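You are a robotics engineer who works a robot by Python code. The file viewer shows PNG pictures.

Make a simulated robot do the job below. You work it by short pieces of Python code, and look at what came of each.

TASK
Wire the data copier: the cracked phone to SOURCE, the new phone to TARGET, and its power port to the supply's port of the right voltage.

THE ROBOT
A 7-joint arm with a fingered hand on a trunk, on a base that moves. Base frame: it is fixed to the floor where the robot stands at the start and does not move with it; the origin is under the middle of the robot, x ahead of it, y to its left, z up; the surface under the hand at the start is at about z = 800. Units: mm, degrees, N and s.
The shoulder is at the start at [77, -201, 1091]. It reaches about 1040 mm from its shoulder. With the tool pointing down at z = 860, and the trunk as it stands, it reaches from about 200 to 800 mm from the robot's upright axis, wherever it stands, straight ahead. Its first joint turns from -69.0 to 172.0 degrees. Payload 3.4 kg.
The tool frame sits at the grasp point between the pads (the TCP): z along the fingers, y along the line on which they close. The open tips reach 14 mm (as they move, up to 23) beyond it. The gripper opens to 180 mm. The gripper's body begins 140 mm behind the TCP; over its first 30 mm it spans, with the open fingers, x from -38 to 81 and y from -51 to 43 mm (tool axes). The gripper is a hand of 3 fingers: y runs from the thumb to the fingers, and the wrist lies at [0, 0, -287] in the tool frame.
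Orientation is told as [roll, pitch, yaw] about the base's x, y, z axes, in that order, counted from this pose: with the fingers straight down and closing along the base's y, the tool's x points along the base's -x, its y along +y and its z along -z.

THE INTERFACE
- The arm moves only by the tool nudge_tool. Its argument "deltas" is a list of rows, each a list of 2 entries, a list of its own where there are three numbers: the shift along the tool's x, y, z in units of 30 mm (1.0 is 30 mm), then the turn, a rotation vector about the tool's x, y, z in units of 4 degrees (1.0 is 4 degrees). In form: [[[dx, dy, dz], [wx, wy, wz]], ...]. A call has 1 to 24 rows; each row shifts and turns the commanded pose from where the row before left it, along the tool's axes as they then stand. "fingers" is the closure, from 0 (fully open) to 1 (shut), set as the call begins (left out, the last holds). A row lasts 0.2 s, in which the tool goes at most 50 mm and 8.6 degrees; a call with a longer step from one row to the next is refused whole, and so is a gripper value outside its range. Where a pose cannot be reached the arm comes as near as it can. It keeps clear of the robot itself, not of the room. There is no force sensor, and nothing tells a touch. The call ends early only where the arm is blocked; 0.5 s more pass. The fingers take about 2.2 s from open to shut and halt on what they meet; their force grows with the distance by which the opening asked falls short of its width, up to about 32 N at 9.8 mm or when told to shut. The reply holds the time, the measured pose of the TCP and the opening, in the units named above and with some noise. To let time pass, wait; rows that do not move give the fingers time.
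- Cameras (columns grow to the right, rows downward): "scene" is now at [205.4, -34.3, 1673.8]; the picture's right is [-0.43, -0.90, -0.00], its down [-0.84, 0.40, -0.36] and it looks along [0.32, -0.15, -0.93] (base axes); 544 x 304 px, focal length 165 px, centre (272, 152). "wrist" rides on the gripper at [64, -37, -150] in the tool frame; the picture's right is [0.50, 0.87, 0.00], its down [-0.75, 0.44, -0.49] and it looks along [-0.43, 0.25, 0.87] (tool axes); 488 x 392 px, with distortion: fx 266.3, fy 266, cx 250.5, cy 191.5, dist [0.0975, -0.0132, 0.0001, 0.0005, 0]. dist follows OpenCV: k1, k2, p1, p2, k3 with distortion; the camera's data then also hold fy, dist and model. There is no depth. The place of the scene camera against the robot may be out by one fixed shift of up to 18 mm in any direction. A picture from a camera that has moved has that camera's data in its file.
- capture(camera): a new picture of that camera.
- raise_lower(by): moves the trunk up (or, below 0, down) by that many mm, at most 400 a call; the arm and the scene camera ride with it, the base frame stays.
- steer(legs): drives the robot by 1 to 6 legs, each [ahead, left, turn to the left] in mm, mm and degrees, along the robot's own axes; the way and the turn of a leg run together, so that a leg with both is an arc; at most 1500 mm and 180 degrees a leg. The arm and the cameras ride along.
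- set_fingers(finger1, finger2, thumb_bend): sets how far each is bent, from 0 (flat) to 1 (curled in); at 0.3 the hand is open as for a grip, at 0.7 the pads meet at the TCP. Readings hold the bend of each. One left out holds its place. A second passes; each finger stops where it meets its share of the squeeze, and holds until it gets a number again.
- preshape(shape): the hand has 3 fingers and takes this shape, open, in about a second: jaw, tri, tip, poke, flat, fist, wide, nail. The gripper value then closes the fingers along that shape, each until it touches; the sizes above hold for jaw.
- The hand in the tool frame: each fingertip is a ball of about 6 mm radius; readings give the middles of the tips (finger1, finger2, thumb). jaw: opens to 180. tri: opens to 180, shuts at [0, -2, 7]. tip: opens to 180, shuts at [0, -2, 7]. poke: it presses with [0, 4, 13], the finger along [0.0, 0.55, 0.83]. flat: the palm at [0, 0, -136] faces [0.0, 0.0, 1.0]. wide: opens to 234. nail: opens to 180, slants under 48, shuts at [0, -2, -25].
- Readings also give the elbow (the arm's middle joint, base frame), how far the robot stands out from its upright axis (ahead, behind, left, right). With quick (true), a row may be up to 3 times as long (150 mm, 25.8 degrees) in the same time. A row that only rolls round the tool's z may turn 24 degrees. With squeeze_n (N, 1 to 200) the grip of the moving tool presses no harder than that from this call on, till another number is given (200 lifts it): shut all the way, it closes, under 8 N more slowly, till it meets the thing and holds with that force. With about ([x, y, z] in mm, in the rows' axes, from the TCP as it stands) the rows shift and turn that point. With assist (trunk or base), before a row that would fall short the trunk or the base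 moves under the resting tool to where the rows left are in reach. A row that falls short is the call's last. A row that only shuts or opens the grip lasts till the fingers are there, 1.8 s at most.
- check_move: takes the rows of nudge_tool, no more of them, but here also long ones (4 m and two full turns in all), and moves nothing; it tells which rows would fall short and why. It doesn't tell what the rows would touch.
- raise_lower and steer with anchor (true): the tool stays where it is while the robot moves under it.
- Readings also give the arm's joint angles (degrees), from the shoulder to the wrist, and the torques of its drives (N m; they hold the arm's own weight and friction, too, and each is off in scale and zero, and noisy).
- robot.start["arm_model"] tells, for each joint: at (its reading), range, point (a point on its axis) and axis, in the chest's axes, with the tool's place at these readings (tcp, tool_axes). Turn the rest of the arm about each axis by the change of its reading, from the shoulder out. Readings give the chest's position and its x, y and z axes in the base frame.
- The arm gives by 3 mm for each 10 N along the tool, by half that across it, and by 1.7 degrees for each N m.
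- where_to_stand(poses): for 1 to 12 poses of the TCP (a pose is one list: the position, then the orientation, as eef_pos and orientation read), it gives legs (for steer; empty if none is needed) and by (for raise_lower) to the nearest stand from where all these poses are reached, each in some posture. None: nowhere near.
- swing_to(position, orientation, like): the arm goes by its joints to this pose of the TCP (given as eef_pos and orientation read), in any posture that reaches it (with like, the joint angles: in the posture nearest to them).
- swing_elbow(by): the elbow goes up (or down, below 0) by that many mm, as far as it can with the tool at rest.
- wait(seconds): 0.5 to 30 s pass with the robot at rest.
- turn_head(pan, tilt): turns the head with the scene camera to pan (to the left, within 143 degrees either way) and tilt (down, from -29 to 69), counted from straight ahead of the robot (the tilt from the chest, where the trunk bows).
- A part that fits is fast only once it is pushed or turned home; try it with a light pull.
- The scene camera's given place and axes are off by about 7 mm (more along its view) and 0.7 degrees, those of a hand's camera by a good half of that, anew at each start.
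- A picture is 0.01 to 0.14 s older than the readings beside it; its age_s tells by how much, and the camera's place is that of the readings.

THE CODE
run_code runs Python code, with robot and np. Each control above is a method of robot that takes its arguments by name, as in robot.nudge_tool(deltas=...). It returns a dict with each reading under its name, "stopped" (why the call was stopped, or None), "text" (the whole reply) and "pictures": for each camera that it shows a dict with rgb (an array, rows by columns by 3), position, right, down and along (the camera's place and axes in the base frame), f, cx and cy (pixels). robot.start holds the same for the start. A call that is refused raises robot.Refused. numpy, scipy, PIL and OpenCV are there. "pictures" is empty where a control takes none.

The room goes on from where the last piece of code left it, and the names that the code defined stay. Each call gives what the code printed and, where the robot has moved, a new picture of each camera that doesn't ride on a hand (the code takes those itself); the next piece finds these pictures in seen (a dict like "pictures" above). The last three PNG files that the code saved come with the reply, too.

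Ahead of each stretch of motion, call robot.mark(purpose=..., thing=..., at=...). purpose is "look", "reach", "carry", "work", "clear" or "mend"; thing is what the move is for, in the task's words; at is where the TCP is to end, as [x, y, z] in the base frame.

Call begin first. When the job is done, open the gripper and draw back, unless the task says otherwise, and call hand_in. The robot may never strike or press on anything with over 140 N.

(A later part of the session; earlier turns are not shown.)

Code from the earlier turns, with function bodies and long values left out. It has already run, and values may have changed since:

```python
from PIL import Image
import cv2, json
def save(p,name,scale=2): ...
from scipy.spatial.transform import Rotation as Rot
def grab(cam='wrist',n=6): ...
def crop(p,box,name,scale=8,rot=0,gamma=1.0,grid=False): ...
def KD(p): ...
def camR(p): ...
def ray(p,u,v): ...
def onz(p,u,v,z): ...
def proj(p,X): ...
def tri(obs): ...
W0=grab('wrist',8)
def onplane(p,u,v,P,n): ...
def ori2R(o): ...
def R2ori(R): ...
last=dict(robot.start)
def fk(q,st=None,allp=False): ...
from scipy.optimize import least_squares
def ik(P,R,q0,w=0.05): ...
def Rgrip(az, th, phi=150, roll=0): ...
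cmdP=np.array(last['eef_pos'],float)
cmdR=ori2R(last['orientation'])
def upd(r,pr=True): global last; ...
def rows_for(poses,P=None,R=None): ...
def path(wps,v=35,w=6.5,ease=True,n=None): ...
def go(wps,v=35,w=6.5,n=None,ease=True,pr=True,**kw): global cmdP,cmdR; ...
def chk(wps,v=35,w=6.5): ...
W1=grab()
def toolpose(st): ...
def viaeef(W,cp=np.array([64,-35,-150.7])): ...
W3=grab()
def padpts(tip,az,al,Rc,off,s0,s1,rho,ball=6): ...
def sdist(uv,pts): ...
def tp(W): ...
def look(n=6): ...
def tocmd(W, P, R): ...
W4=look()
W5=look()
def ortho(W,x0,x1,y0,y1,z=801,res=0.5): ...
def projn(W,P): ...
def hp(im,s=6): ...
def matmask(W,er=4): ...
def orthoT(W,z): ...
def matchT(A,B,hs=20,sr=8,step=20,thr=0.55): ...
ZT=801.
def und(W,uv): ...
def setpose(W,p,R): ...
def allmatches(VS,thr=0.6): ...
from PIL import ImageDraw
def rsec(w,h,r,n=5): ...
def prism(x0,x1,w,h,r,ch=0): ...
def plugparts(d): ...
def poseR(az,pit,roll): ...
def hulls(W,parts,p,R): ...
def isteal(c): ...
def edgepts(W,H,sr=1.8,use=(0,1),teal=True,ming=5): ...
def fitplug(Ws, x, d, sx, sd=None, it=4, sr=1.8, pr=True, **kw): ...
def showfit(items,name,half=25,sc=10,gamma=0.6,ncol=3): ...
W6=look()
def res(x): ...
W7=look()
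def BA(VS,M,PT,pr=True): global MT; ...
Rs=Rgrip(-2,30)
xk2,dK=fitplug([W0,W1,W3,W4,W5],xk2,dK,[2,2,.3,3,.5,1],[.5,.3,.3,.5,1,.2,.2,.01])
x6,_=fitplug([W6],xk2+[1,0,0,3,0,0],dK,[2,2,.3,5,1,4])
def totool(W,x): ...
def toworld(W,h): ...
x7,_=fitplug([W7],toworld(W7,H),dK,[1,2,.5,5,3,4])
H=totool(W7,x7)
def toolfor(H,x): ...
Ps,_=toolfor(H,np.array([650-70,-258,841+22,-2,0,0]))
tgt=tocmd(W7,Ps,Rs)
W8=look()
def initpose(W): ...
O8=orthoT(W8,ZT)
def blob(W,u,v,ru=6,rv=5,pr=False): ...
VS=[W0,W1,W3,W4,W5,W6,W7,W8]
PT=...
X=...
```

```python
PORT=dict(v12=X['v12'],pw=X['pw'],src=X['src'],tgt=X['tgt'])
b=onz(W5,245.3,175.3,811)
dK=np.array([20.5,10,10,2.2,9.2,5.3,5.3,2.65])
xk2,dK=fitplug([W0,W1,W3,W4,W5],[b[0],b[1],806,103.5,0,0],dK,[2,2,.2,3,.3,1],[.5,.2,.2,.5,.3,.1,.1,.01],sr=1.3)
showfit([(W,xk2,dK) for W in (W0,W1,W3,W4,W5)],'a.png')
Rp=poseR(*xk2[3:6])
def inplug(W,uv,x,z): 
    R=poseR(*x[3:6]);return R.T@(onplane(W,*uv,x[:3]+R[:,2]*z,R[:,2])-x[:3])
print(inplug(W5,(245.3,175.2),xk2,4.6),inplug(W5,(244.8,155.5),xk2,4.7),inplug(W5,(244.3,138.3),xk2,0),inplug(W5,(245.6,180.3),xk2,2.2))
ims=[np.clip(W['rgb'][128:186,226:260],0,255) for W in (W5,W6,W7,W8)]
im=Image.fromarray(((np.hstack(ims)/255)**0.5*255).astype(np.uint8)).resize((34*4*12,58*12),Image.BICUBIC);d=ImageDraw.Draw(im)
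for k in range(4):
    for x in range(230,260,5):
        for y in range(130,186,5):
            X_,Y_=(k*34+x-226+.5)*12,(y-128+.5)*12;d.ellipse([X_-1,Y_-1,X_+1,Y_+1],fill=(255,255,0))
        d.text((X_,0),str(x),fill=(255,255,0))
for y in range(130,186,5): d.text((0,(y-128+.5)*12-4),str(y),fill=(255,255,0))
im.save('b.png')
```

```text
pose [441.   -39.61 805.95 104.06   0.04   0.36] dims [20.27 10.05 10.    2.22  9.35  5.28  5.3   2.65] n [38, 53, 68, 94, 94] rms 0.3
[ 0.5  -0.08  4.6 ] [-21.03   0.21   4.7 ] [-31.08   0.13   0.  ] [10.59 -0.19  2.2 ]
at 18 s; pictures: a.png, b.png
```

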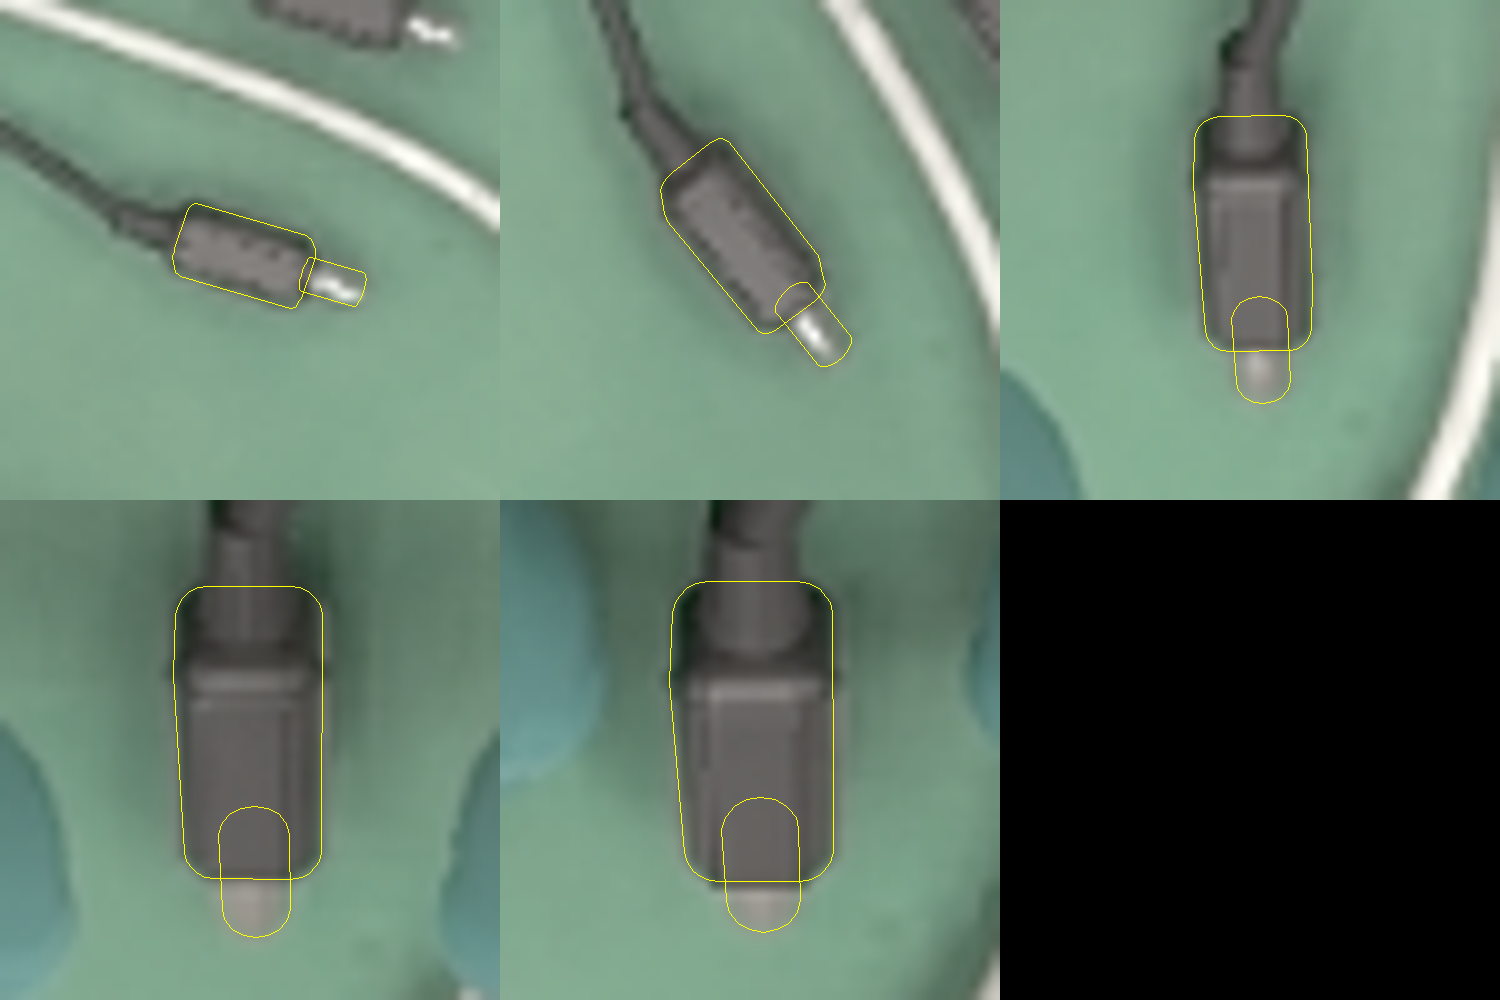

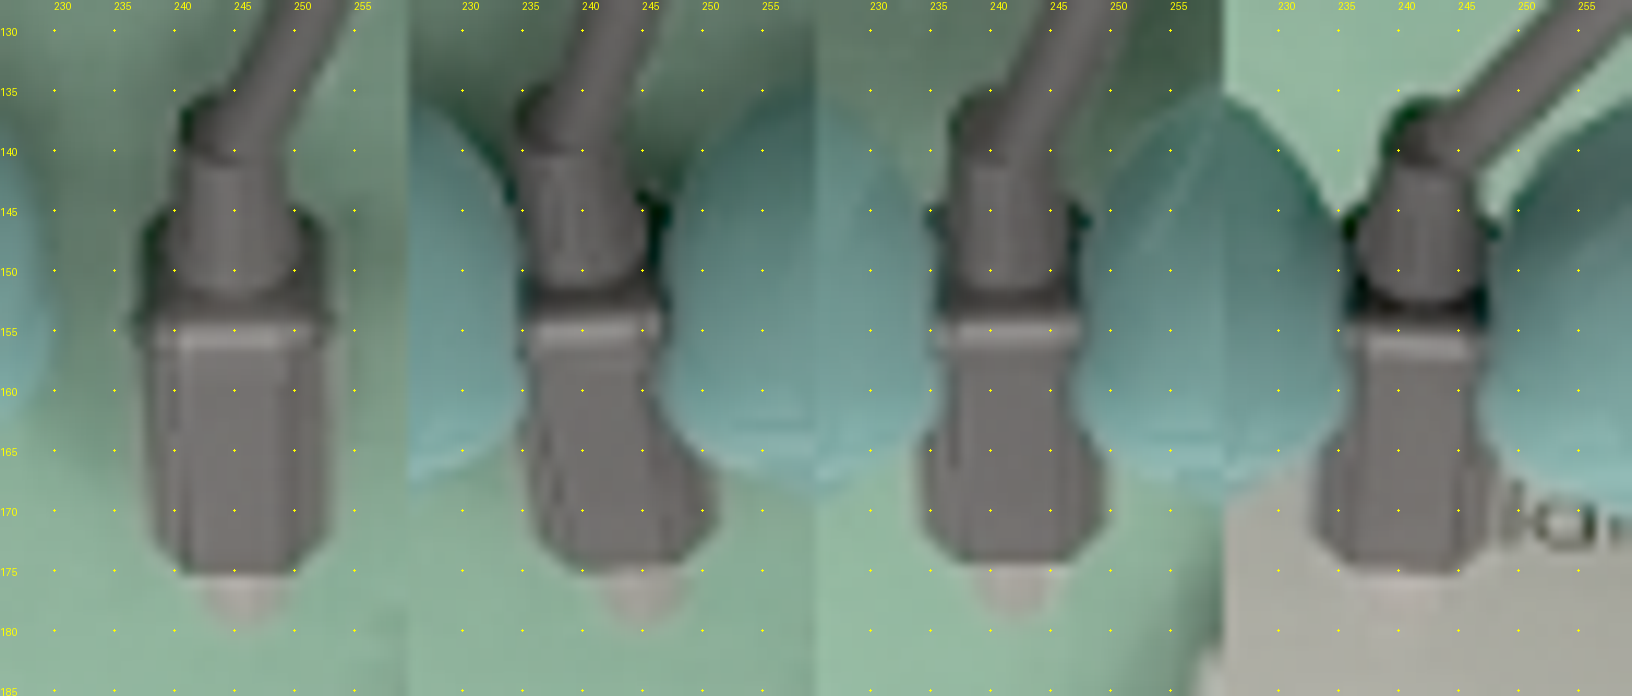

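```python
KPK=np.array([inplug(W5,(245.3,175.3),xk2,4.6),inplug(W5,(244.8,155.5),xk2,4.7),inplug(W5,(244.4,138.2),xk2,0),inplug(W5,(245.6,180.3),xk2,2.2)]);KPK[:,1]=0
def fitkp(W,KP,uvs,x0,sx,piv=None,sdep=0.3,pr=True):
    idx=[i for i,u in enumerate(uvs) if u is not None];uv=np.array([uvs[i] for i in idx]);x0=np.array(x0,float)
    if piv is not None: d0=np.linalg.norm(x0[:3]+poseR(*x0[3:])@piv-W['position'])
    def f(x):
        R=poseR(*x[3:]);o=[((projn(W,KP[idx]@R.T+x[:3])-uv)/0.3).ravel(),(x-x0)/sx]
        if piv is not None: o.append([(np.linalg.norm(x[:3]+R@piv-W['position'])-d0)/sdep])
        return np.concatenate(o)
    s=least_squares(f,x0)
    if pr: print('plug',s.x,'res',(s.fun[:2*len(idx)]*0.3).round(2))
    return s.x
PIV=np.array([-16,0,4.])
x6=fitkp(W6,KPK,[(243.3,175),(240.8,154.8),(238.3,137.7),(245.2,180.2)],xk2,[5,5,.15,9,.5,4]);H6=totool(W6,x6)
x7=fitkp(W7,KPK,[(241.7,174.4),(241.3,154.9),(240.4,138.2),(241.8,179.3)],toworld(W7,(H6[0]+[0,0,.5],H6[1])),[3,3,3,9,5,4],PIV);H7=totool(W7,x7)
x8=fitkp(W8,KPK,[(240,175.3),(241.6,156.2),(242.5,138.7),None],toworld(W8,H7),[3,3,3,9,5,4],PIV);H8=totool(W8,x8)
def aim(W,x,port,az,dist,ltip,pitch=0,roll=None,dy=0,dz=0):
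    # command pose that puts the plug tip dist before the port
    Hh=totool(W,x);R=poseR(az,pitch,0);R0_=poseR(az,0,0)
    tipw=port+R0_@np.array([-dist,dy,dz])
    P,Rt=toolfor(Hh,np.r_[tipw-R[:,0]*ltip,az,pitch,x[5] if roll is None else roll]);return tocmd(W,P,Rt)
def rel(x,port,az,ltip):
    R=poseR(*x[3:]);t=poseR(az,0,0).T@(x[:3]+R[:,0]*ltip-port);print('tip rel port (axial,left,up)',t,'yaw',round(x[3]-az,1),'pitch',round(x[4],1),'roll',round(x[5],1));return t
rel(x8,PORT['v12'],-1.7,9.3)
tgt=aim(W8,x8,PORT['v12'],-1.7,8,9.3);print(tgt[0],R2ori(tgt[1]),R2ori(cmdR))
go([tgt],v=20)
W9=look();initpose(W9)
crop(W9,(205,125,325,245),'a.png',11,grid=True,gamma=0.7)
```

```text
plug [444.4  -39.41 805.93 107.76  -0.11  -2.08] res [ 0.44  0.1  -0.37  0.18  0.18 -0.22 -0.24 -0.  ]
plug [445.11 -38.26 821.64 102.98  -1.78  -3.86] res [ 0.05  0.08 -0.11  0.29  0.07 -0.26  0.   -0.1 ]
plug [ 580.65 -258.5   862.77   -6.63   -1.16   -2.59] res [-0.02  0.03  0.09 -0.16 -0.06  0.12]
tip rel port (axial,left,up) [-61.65  -1.56  22.02] yaw -4.9 pitch -1.2 roll -2.6
[ 620.99 -255.67  852.77] [ 16.7  -26.7  -31.26] [ 16.06 -25.69 -35.92]
t 19.7 stop None P [ 619.3 -253.8  853.6] dP [-1.69  1.87  0.83] dR [-0.18  0.22 -0.07] q [72.9, 63.1, -50.9, 116.3, -117.2, 85.4, 162.8] bend [0.69, 0.22, 0.67] tips [[8.1, 1.2, 9.5], [-92.1, 53.9, 2.6], [-0.1, -15.3, 7.9]]
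at 20 s; pictures: scene, a.png
```

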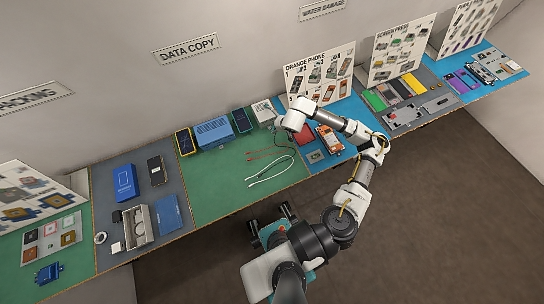

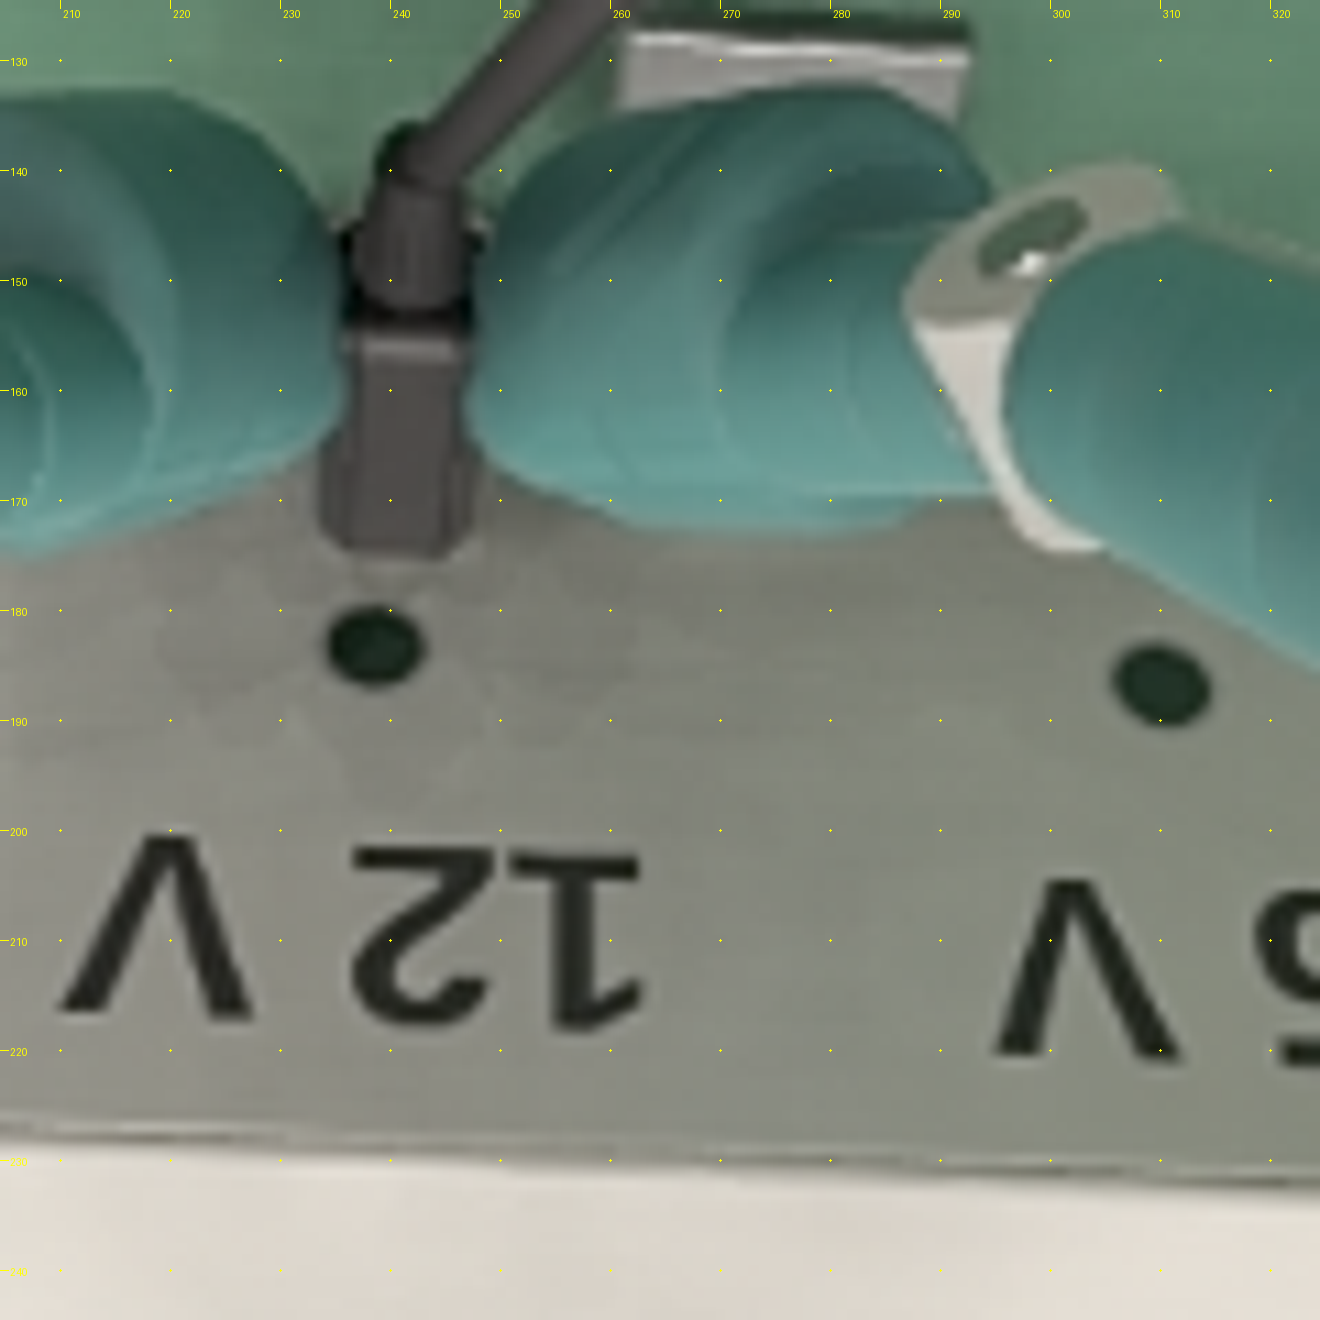

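```python
REF=[W0,W1,W8];REFO=[orthoT(V,ZT) for V in REF]
def localize(W,pts=[],pr=True,srot=0.1,init=True):
    if init: initpose(W)
    p0,R0_=W['position'].copy(),camR(W)
    for it in range(2):
        O=orthoT(W,ZT);Xs=[];Us=[]
        for o in REFO:
            m=matchT(o,O,hs=16,step=12,thr=0.6)
            if len(m): Xs.append(np.c_[m[:,:2],np.full(len(m),ZT)]);Us.append(und(W,projn(W,np.c_[m[:,2:4],np.full(len(m),ZT)])))
        nm=sum(map(len,Xs));wt=[np.full(nm,1/0.25/max(1,np.sqrt(nm/40)))]
        for Xw,uv in pts: Xs.append([Xw]);Us.append(und(W,uv));wt.append([1/0.1])
        Xs=np.vstack(Xs);Us=np.vstack(Us);wt=np.concatenate(wt)
        def f(x):
            c=(Xs-p0-x[:3])@(R0_@Rot.from_rotvec(np.radians(x[3:])).as_matrix())
            return np.r_[((c[:,:2]/c[:,2:]-Us[:,:2])*266*wt[:,None]).ravel(),x[:3]/2,x[3:]/srot]
        s=least_squares(f,np.zeros(6),loss='soft_l1');setpose(W,p0+s.x[:3],R0_@Rot.from_rotvec(np.radians(s.x[3:])).as_matrix())
    if pr: print('loc n',nm,s.x,'mat res',np.median(np.abs(s.fun[:2*nm]/np.repeat(wt[:nm],2))).round(2) if nm else None,'pt res',[(projn(W,a)[0]-b).round(2).tolist() for a,b in pts],'vs cmd',tp(W)[0]-W['cmd'][0])
PORT['v5']=X['v5']
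localize(W9)
print(projn(W9,PORT['v12']),blob(W9,238.6,183.3,7,5,True),projn(W9,PORT['v5']),blob(W9,310,186.7,7,6,True))
localize(W9,[(PORT['v12'],blob(W9,238.6,183.3,7,5)),(PORT['v5'],blob(W9,310,186.7,7,6))])
x9=fitkp(W9,KPK,[(240.3,175.3),(241.5,156.1),(242.3,138.7),None],toworld(W9,H8),[3,3,3,9,5,4],PIV);t=rel(x9,PORT['v12'],-1.7,9.3)
print(last['joint torques'])
```

```text
loc n 87 [-0.6   1.86 -1.52 -0.03 -0.04  0.18] mat res 0.2 pt res [] vs cmd [-3.78  1.67  1.68]
blob 238.58 183.21 area 54.7
blob 310.14 186.8 area 53.4
[[237.77 184.05]] (np.float64(238.57695416391493), np.float64(183.2065292428756)) [[309.74 187.39]] (np.float64(310.13708567116487), np.float64(186.79748206267323))
loc n 91 [-1.04  1.68 -0.21  0.07 -0.13  0.05] mat res 0.18 pt res [[-0.08, 0.08], [-0.04, -0.01]] vs cmd [-4.35  1.21  2.77]
plug [ 633.41 -258.82  840.31   -1.09   -0.28   -1.4 ] res [-0.03  0.02  0.07 -0.09 -0.05  0.07]
tip rel port (axial,left,up) [-8.87  0.58 -0.3 ] yaw 0.6 pitch -0.3 roll -1.4
[16.56, 5.6, 8.81, 0.09, 0.38, -0.45, 0.3]
at 20 s; pictures: none, as the robot has not moved
```

```python
def step(d,az,n=None,v=4,**kw):
    return go([(cmdP+poseR(az,0,0)@np.array(d,float),cmdR)],v=v,n=n,**kw)
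robot.mark(purpose='work',thing='power cable plug into the supply 12 V port',at=(cmdP+poseR(-1.7,0,0)@[18,0,0]).tolist())
step([7.5,-0.6,0.5],-1.7,n=2)
W10=look();crop(W10,(215,130,275,200),'a.png',16,grid=True,gamma=0.7);print(last['joint torques'])
localize(W10);print(projn(W10,[PORT['v12'],PORT['v5']]))
```

```text
t 20.4 stop None P [ 627.1 -254.7  854.4] dP [-1.37  1.79  1.13] dR [0.05 0.08 0.06] q [73.1, 62.4, -50.9, 114.9, -117.3, 85.4, 161.9] bend [0.69, 0.22, 0.67] tips [[8.1, 1.2, 9.5], [-92.1, 53.9, 2.6], [-0.1, -15.3, 7.9]]
[17.71, 6.27, 8.82, 0.21, 0.36, -0.41, 0.3]
loc n 83 [-0.65  1.44 -1.18  0.04  0.07  0.14] mat res 0.22 pt res [] vs cmd [-3.86  1.34  2.54]
[[239.48 177.14]
 [313.56 180.75]]
at 20 s; pictures: scene, a.png
```

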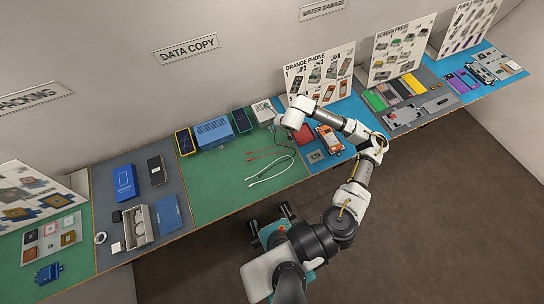

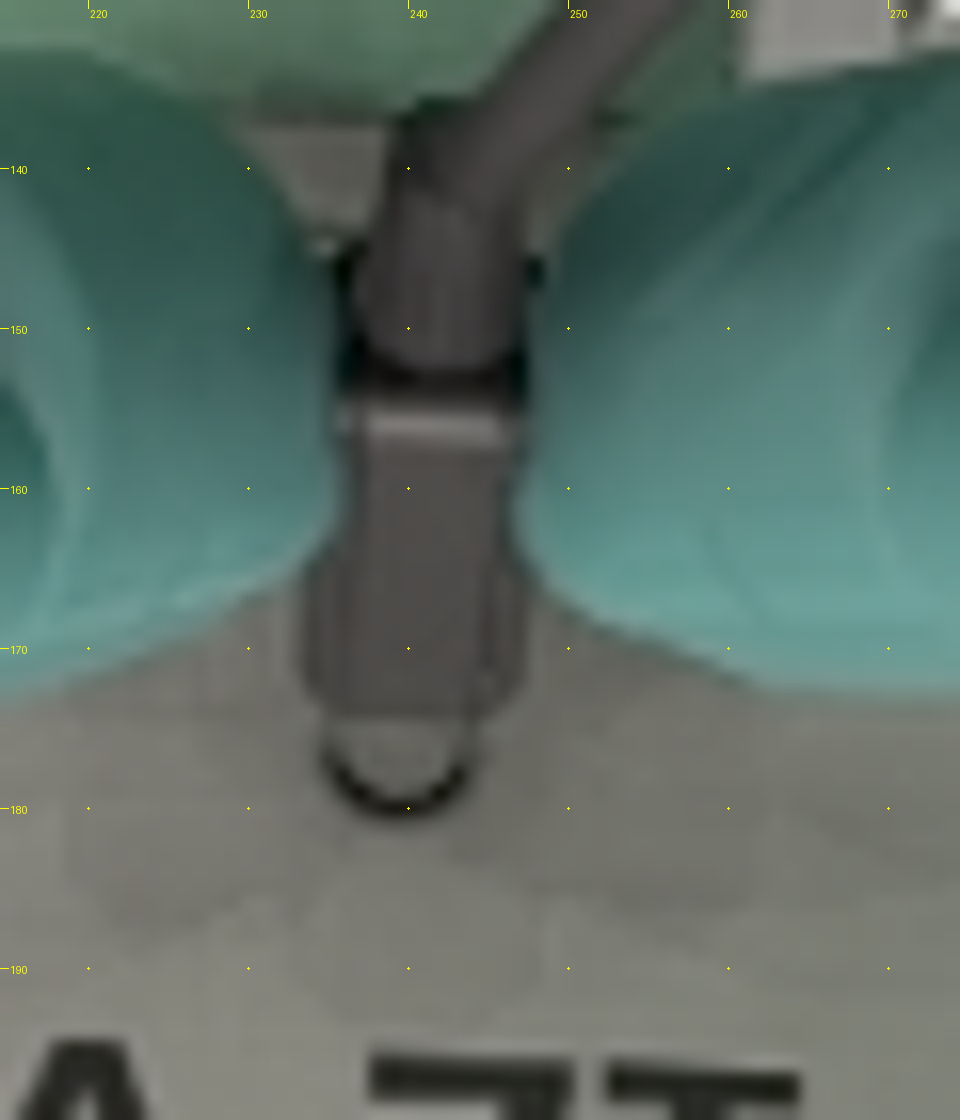

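```python
step([6,0,0.2],-1.7,n=3)
W11=look();crop(W11,(215,125,275,195),'a.png',16,grid=True,gamma=0.7);print(last['joint torques'])
initpose(W11);q=projn(W11,PORT['v5'])[0];localize(W11,[(PORT['v5'],blob(W11,*q,7,6))]);print(projn(W11,[PORT['v12'],PORT['v5']]))
```

```text
t 21.5 stop None P [ 630.5 -255.5  854.1] dP [-3.96  1.17  0.63] dR [-0.05  0.26 -0.13] q [73.3, 61.9, -51.0, 113.9, -117.4, 85.5, 161.4] bend [0.69, 0.22, 0.67] tips [[8.6, 1.2, 9.5], [-92.1, 53.9, 2.6], [0.3, -16.1, 8.4]]
[18.98, 6.18, 9.96, -1.2, -0.48, -1.33, 0.23]
loc n 65 [-0.41  1.39 -1.63 -0.06 -0.01  0.24] mat res 0.22 pt res [[1.39, -1.88]] vs cmd [-5.77  1.44  2.11]
[[239.72 174.31]
 [315.26 178.01]]
at 22 s; pictures: scene, a.png
```

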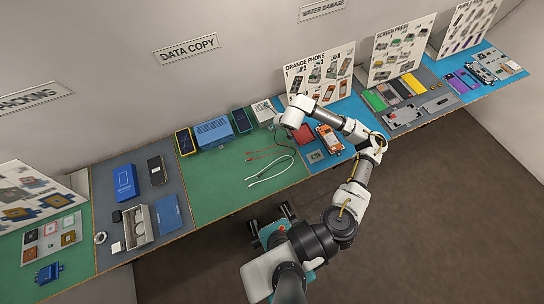

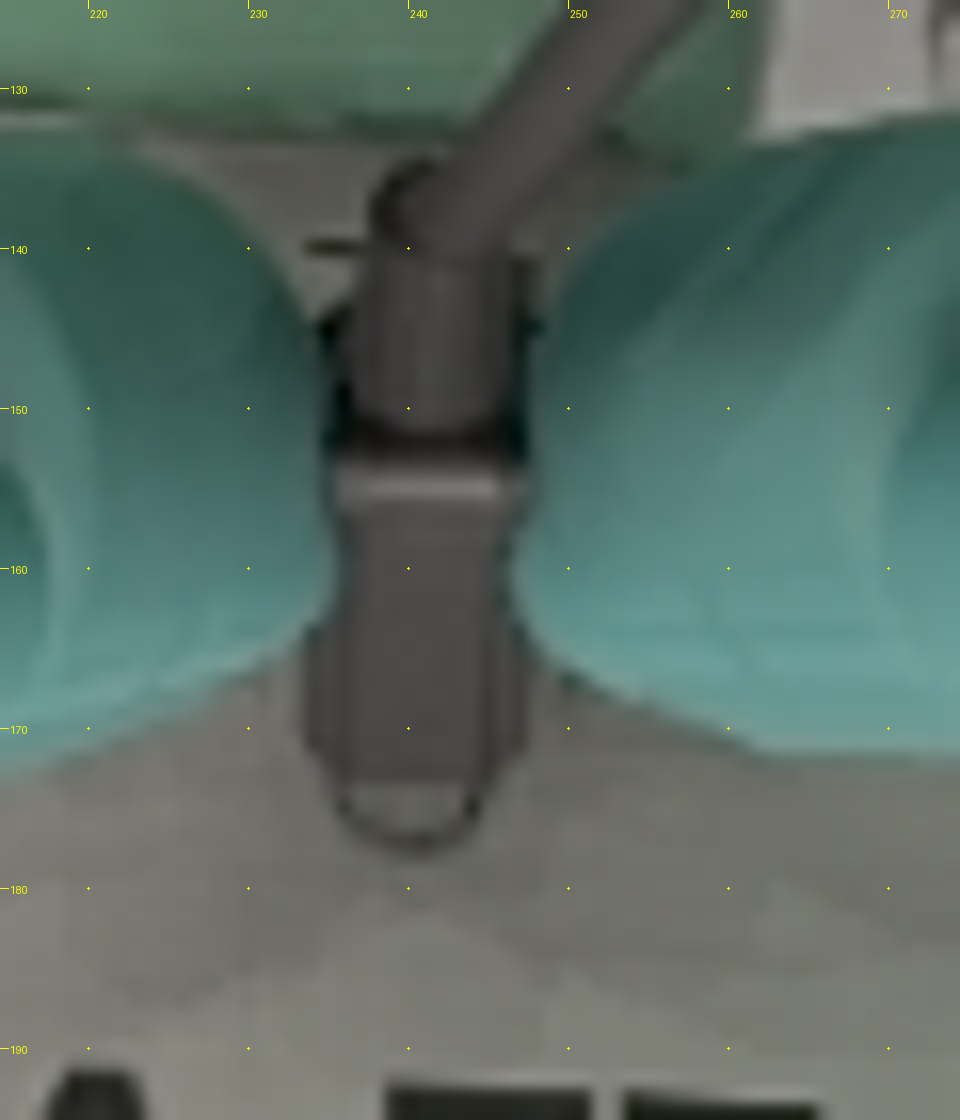

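```python
x11=fitkp(W11,KPK,[(240.2,173.4),(241.2,154.7),(241.3,137.5),None],toworld(W11,H8),[3,3,3,9,5,4],PIV,sdep=1);t=rel(x11,PORT['v12'],-1.7,9.3)
def wrench(st,st0):
    P,R,pts=fk(st['joint angles'],st,True);J=[]
    q=np.array(st['joint angles'])
    for i in range(7):
        dq=q.copy();dq[i]+=0.01;J.append((fk(dq,st)[0]-P)/np.radians(0.01)/1000)
    J=np.array(J);dt=np.array(st['joint torques'])-np.array(st0['joint torques']);w=np.array([.6,.6,1,1,4,4,4])
    return np.linalg.lstsq(J*w[:,None],dt*w,rcond=None)[0]
print('F',wrench(W11['st'],W9['st']))
step([4,0,0],-1.7,n=3)
W12=look();crop(W12,(215,120,275,190),'a.png',16,grid=True,gamma=0.7);print('F',wrench(last,W9['st']))
initpose(W12);localize(W12);print(projn(W12,[PORT['v12'],PORT['v5']]))
```

```text
plug [ 644.81 -259.79  839.21   -0.48   -1.75   -3.33] res [ 0.02  0.03 -0.06 -0.06  0.04  0.03]
tip rel port (axial,left,up) [ 2.55  0.05 -1.65] yaw 1.2 pitch -1.7 roll -3.3
F [ 4.13 -0.12  1.32]
t 22.5 stop None P [ 633.  -255.6  856. ] dP [-5.46  1.19  2.53] dR [-0.07  0.39 -0.07] q [73.5, 61.4, -51.0, 113.2, -117.4, 85.6, 161.0] bend [0.69, 0.22, 0.67] tips [[9.5, 0.4, 8.4], [-92.1, 53.9, 2.6], [0.3, -16.1, 8.4]]
F [7.68 0.25 0.65]
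loc n 45 [-1.86  0.85  1.1   0.1  -0.1  -0.01] mat res 0.16 pt res [] vs cmd [-7.46  0.82  4.31]
[[241.11 169.98]
 [317.1  174.09]]
at 23 s; pictures: scene, a.png
```

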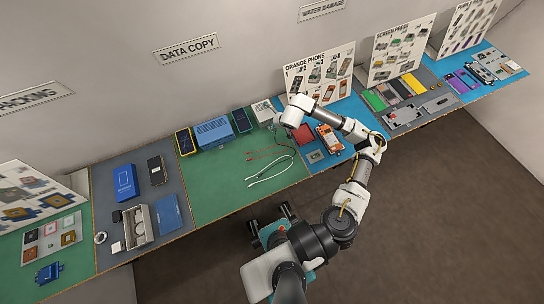

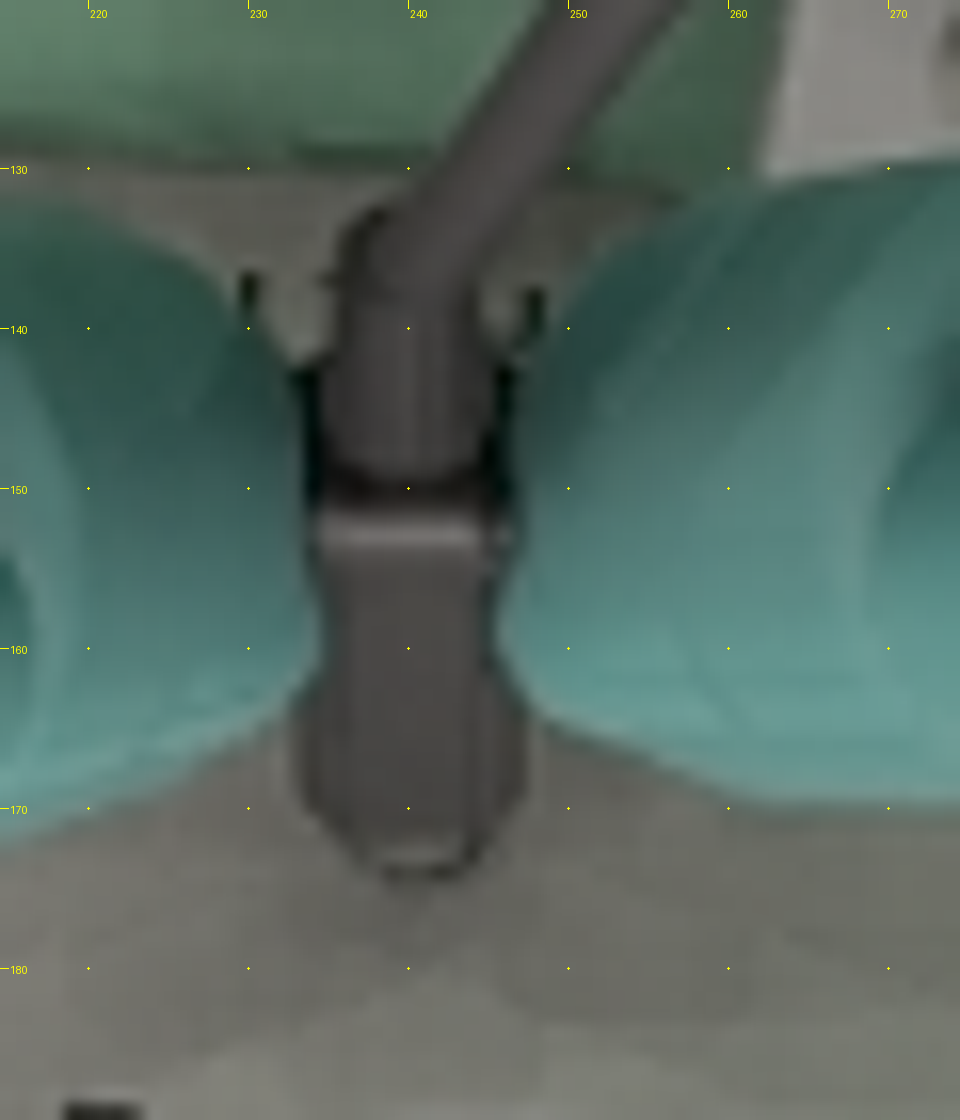

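```python
step([5.5,0,-0.5],-1.7,n=3)
W13=look();crop(W13,(215,115,275,185),'a.png',16,grid=True,gamma=0.6);print('F',wrench(last,W9['st']))
initpose(W13);localize(W13);print(projn(W13,[PORT['v12'],PORT['v5']]))
```

```text
t 23.5 stop None P [ 638.7 -255.5  853.9] dP [-5.26  1.45  0.93] dR [-0.05  0.61 -0.22] q [73.6, 60.9, -51.1, 112.2, -117.5, 85.6, 160.5] bend [0.68, 0.22, 0.67] tips [[12.1, -1.5, 9.3], [-92.1, 53.9, 2.6], [0.4, -17.5, 8.9]]
F [ 9.94 -0.31  0.95]
loc n 52 [-1.65  0.45 -0.08 -0.09 -0.02  0.16] mat res 0.17 pt res [] vs cmd [-8.82  0.83  3.33]
[[241.31 168.38]
 [319.06 172.34]]
at 24 s; pictures: scene, a.png
```

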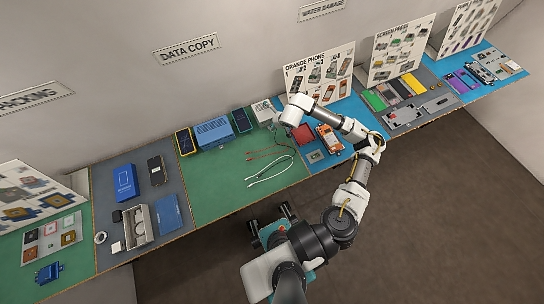

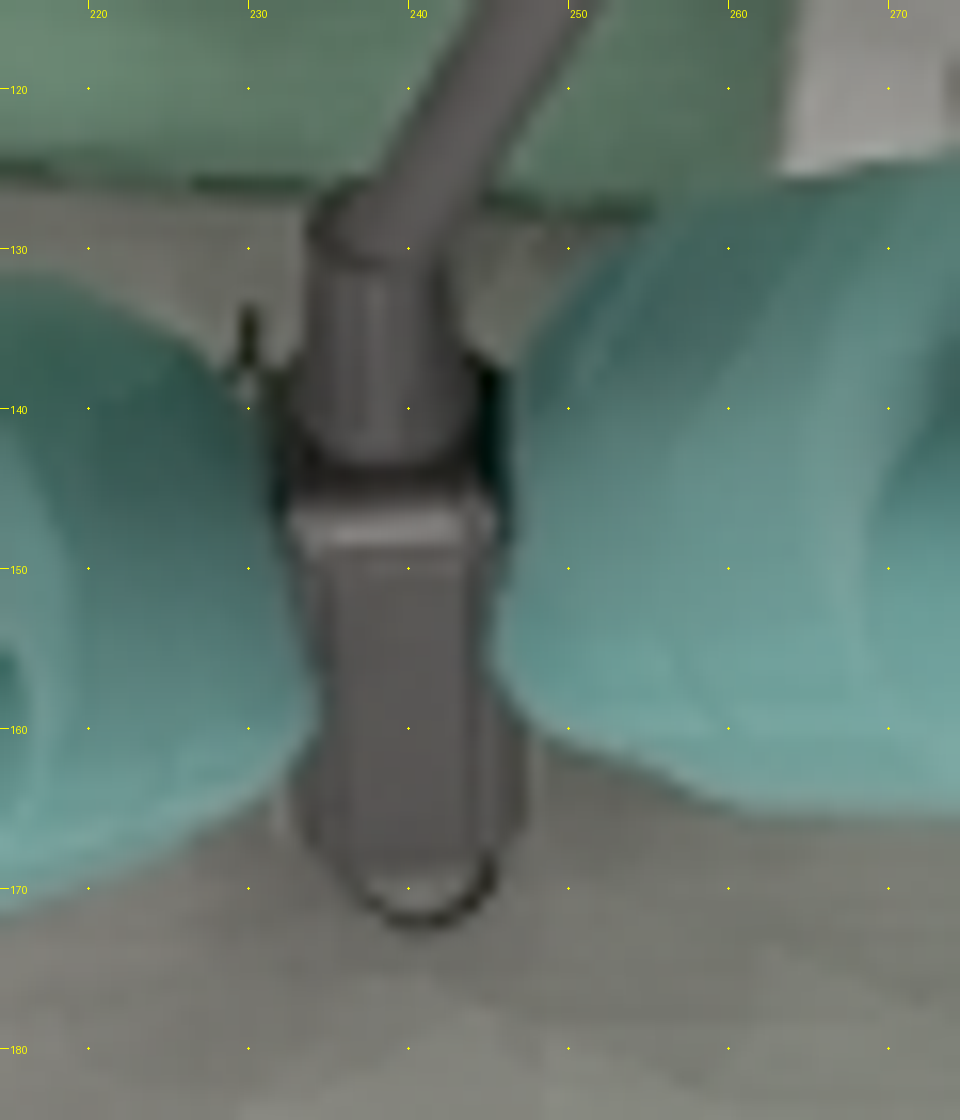

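```python
def bl(W,X_,ru=8,rv=7): return (X_,blob(W,*projn(W,X_)[0],ru,rv))
for W,uv in ((W10,[(240.3,174.4),(241.5,156),(242.1,138.7),None]),(W11,[(240.2,173.4),(241.2,154.7),(241.3,137.5),None]),(W12,[(240.3,171.7),(239.8,152.7),(239.8,135),None]),(W13,[(240,168.8),(238.5,147.3),(237.8,128.7),None])):
    initpose(W);localize(W,pr=False);localize(W,[bl(W,PORT['v5'])],init=False)
    x=fitkp(W,KPK,uv,toworld(W,H8),[3,3,3,9,5,4],PIV,sdep=1);rel(x,PORT['v12'],-1.7,9.3)
ims=[np.clip(W['rgb'][120:186,222:260],0,255) for W in (W10,W11,W12,W13)]
Image.fromarray(np.clip((np.hstack(ims)-20)*2.6,0,255).astype(np.uint8)).resize((38*4*11,66*11),Image.BICUBIC).save('a.png')
crop(W13,(0,0,488,392),'b.png',3,rot=180)
```

```text
loc n 82 [ 0.43 -0.01 -1.03 -0.04  0.11  0.14] mat res 0.23 pt res [[0.53, -0.39]] vs cmd [-3.38  1.65  1.62]
plug [ 641.58 -259.14  839.1    -0.89   -1.75   -1.81] res [-0.01  0.05  0.03 -0.16 -0.02  0.11]
tip rel port (axial,left,up) [-0.7   0.53 -1.75] yaw 0.8 pitch -1.8 roll -1.8
loc n 66 [ 0.3   0.35 -1.04 -0.08  0.02  0.08] mat res 0.22 pt res [[1.37, -1.95]] vs cmd [-5.83  1.46  2.19]
plug [ 644.75 -259.79  839.3    -0.51   -1.75   -3.37] res [ 0.02  0.03 -0.06 -0.06  0.04  0.03]
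tip rel port (axial,left,up) [ 2.49  0.04 -1.56] yaw 1.2 pitch -1.8 roll -3.4
loc n 46 [-0.1  -0.16  2.25  0.36 -0.16 -0.13] mat res 0.15 pt res [[-7.41, 8.67]] vs cmd [-8.09  0.14  5.74]
plug [ 645.54 -261.26  841.94    1.39   -1.85   -1.48] res [-0.04  0.07  0.1  -0.22 -0.06  0.16]
tip rel port (axial,left,up) [ 3.31 -1.1   1.07] yaw 3.1 pitch -1.8 roll -1.5
loc n 51 [-0.59 -0.2   0.76 -0.   -0.09 -0.02] mat res 0.15 pt res [[-6.14, 9.37]] vs cmd [-9.4   0.38  4.1 ]
plug [ 648.29 -261.36  838.72    3.13    2.49   -1.7 ] res [-0.03  0.06  0.05 -0.24 -0.03  0.2 ]
tip rel port (axial,left,up) [ 6.04 -0.84 -1.45] yaw 4.8 pitch 2.5 roll -1.7
at 24 s; pictures: a.png, b.png
```

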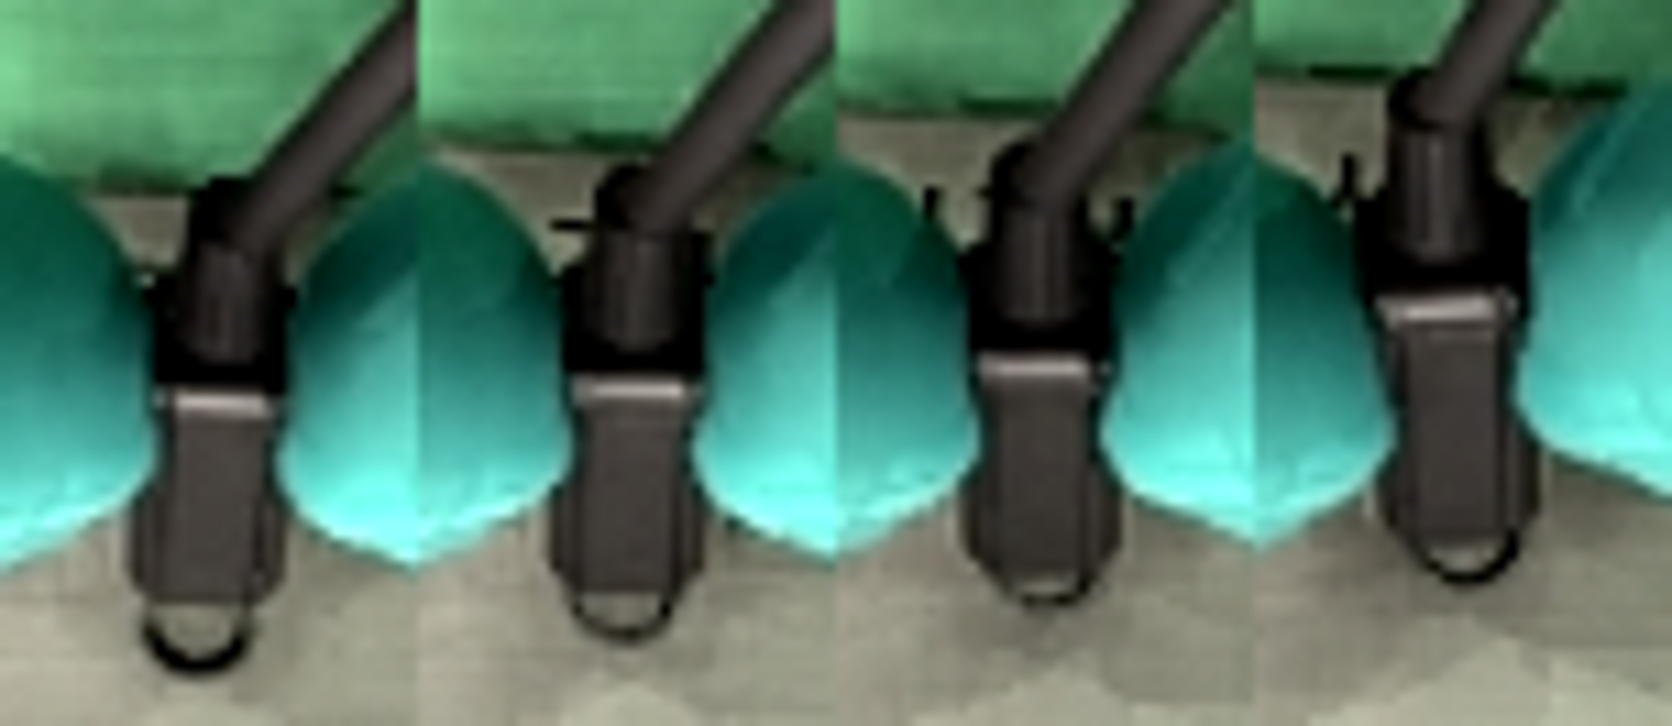

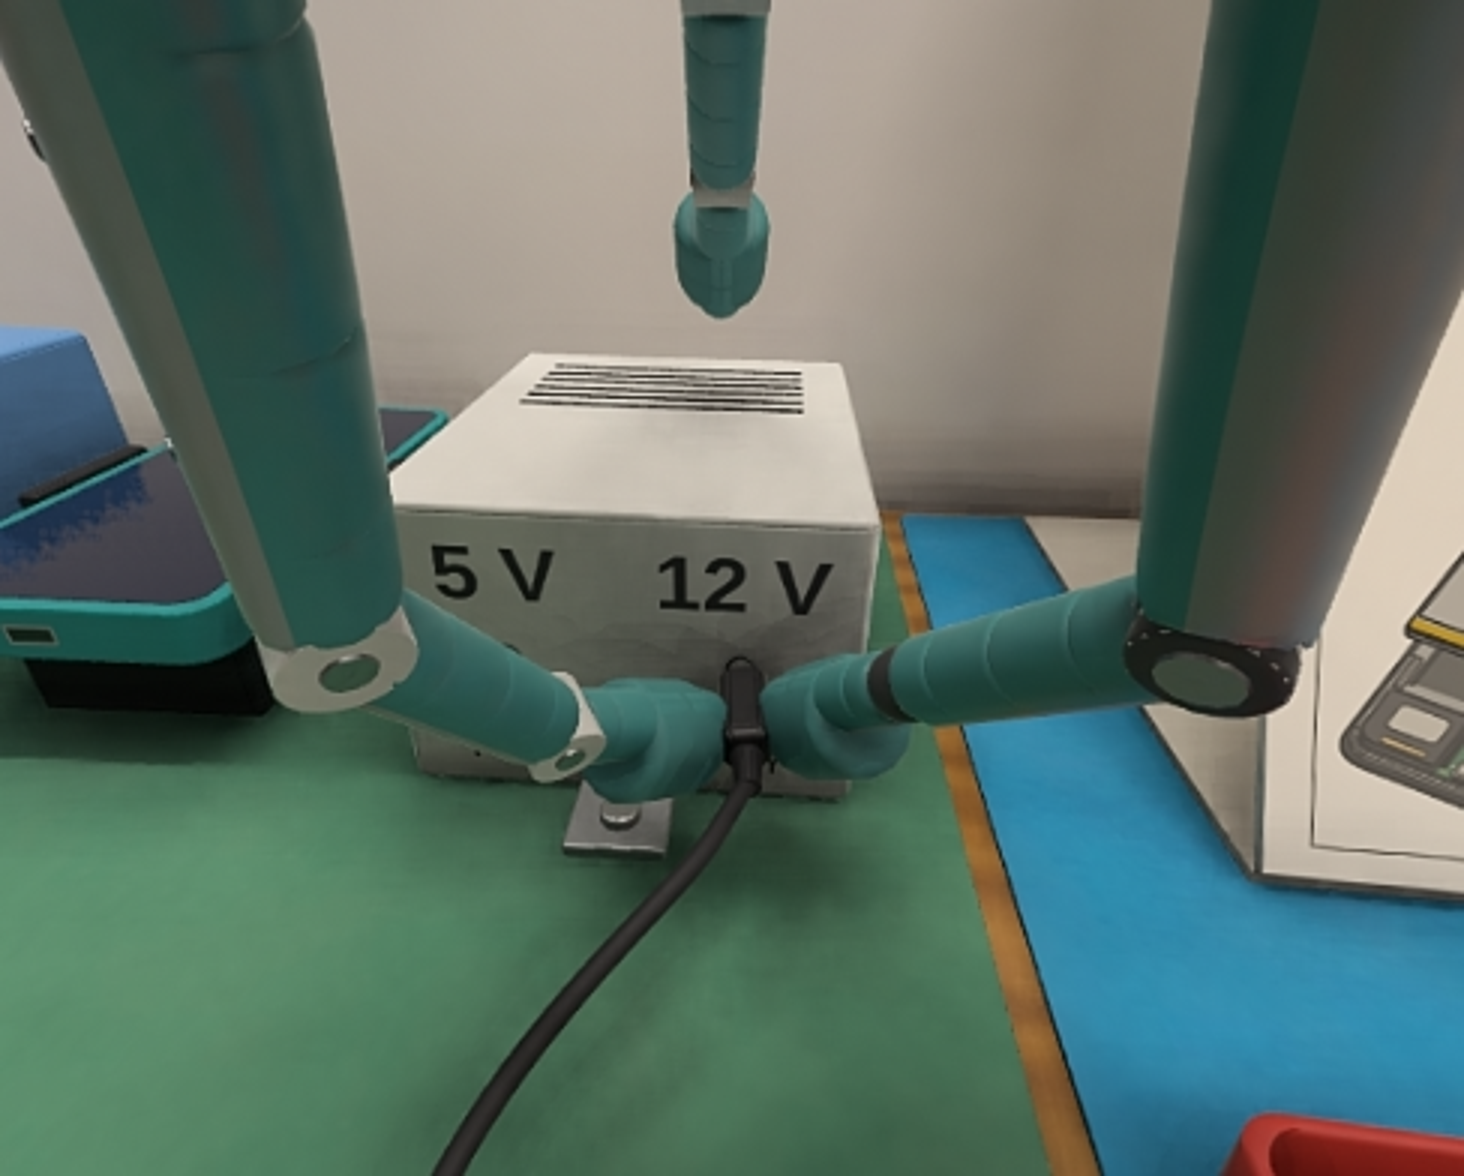

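```python
step([0,1.9,1.0],-1.7,n=2)
W14=look();crop(W14,(215,115,275,185),'a.png',16,grid=True,gamma=0.6);print('F',wrench(last,W9['st']))
initpose(W14);localize(W14);print(projn(W14,[PORT['v12'],PORT['v5']]))
```

```text
t 24.5 stop None P [ 639.2 -253.6  855.6] dP [-4.82  1.45  1.63] dR [-0.1   0.52 -0.32] q [73.8, 60.5, -51.1, 112.1, -117.7, 85.9, 160.7] bend [0.68, 0.22, 0.66] tips [[12.0, -3.4, 8.8], [-92.1, 53.9, 2.6], [0.4, -17.5, 8.9]]
F [9.25 1.53 1.19]
loc n 47 [-1.28  3.27 -0.37 -0.11 -0.35 -0.04] mat res 0.17 pt res [] vs cmd [-8.15  0.33  3.48]
[[239.52 166.28]
 [317.47 170.42]]
at 24 s; pictures: scene, a.png
```

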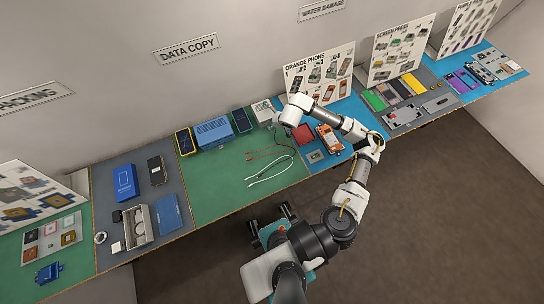

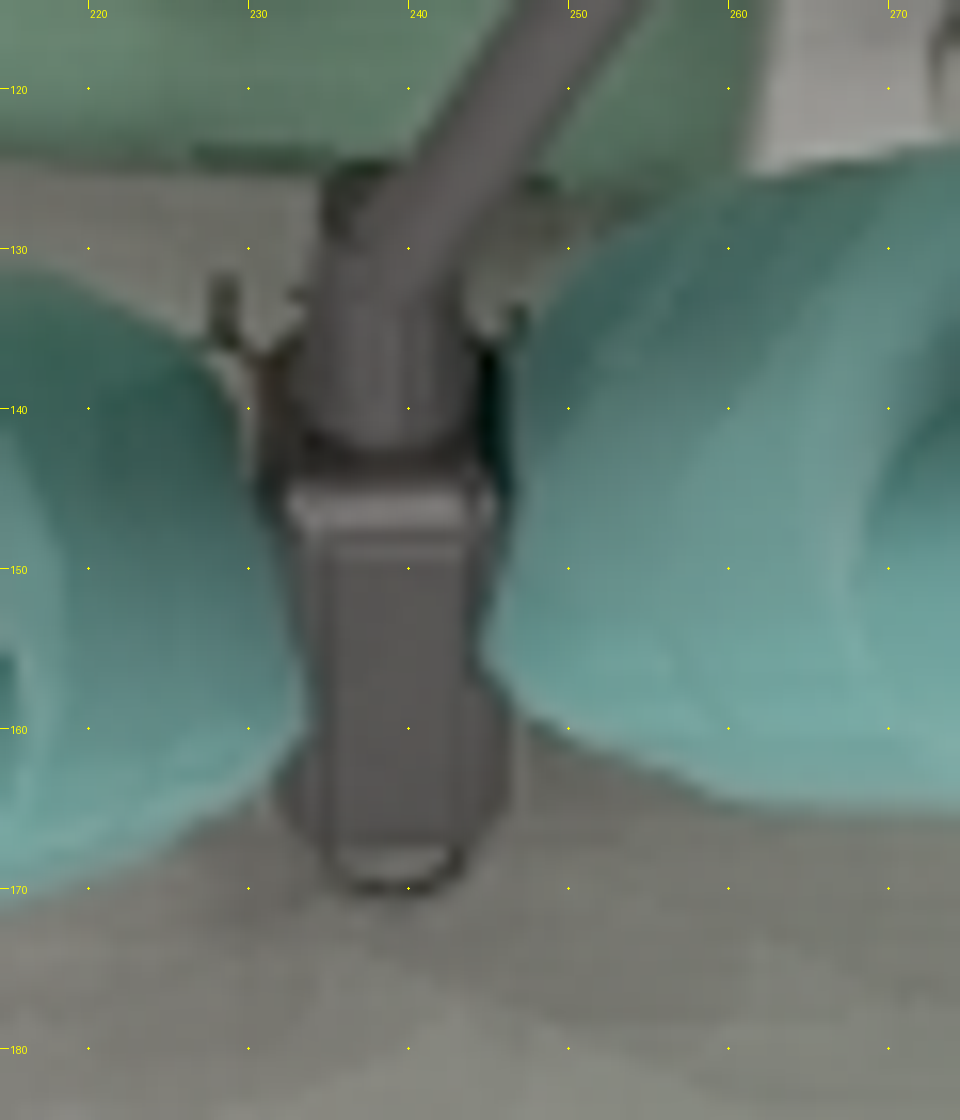

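```python
r=robot.set_fingers(finger1=0.72,thumb_bend=0.69);upd(r);print('F',wrench(last,W9['st']))
Wa=look(3)
step([2,0,-1.5],-1.7,n=2);print('F',wrench(last,W9['st']))
W15=look()
def strip(Ws,name='a.png',box=(218,115,264,185),sc=10,gain=2.2):
    x0,y0,x1,y1=box;ims=[W['rgb'][y0:y1,x0:x1] for W in Ws]
    im=Image.fromarray(np.clip((np.hstack(ims)-10)*gain,0,255).astype(np.uint8)).resize(((x1-x0)*len(Ws)*sc,(y1-y0)*sc),Image.BICUBIC);d=ImageDraw.Draw(im)
    for k in range(len(Ws)):
        for x in range((x0//5+1)*5,x1,5):
            for y in range((y0//5+1)*5,y1,5):
                X_,Y_=(k*(x1-x0)+x-x0+.5)*sc,(y-y0+.5)*sc;d.point([X_,Y_],fill=(255,255,0));d.point([X_+1,Y_],fill=(255,255,0))
            d.text((X_-8,0),str(x),fill=(255,255,0))
    for y in range((y0//5+1)*5,y1,5): d.text((0,(y-y0+.5)*sc-4),str(y),fill=(255,255,0))
    im.save(name)
strip([W14,Wa,W15],sc=11)
initpose(W15);localize(W15);print(projn(W15,[PORT['v12'],PORT['v5']]))
```

```text
t 25.8 stop None P [ 641.1 -255.7  853.4] dP [-2.92 -0.65 -0.57] dR [-0.23  0.13 -0.07] q [73.8, 60.5, -51.1, 112.2, -118.1, 85.8, 160.6] bend [0.71, 0.22, 0.68] tips [[-1.2, 5.7, 3.5], [-92.1, 53.9, 2.6], [-0.5, -13.2, 8.1]]
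F [2.6  5.33 2.18]
t 26.5 stop None P [ 641.2 -255.5  853.6] dP [-4.81 -0.39  1.13] dR [-0.23  0.13 -0.07] q [73.7, 60.5, -51.1, 112.0, -118.0, 85.6, 160.4] bend [0.71, 0.22, 0.68] tips [[0.0, 6.0, 3.4], [-92.1, 53.9, 2.6], [-0.5, -13.2, 8.1]]
F [5.93 3.41 0.92]
loc n 35 [-0.9   2.24  0.44 -0.    0.02  0.13] mat res 0.14 pt res [] vs cmd [-7.02 -0.59  4.16]
[[240.74 164.53]
 [319.84 168.78]]
at 26 s; pictures: scene, a.png
```

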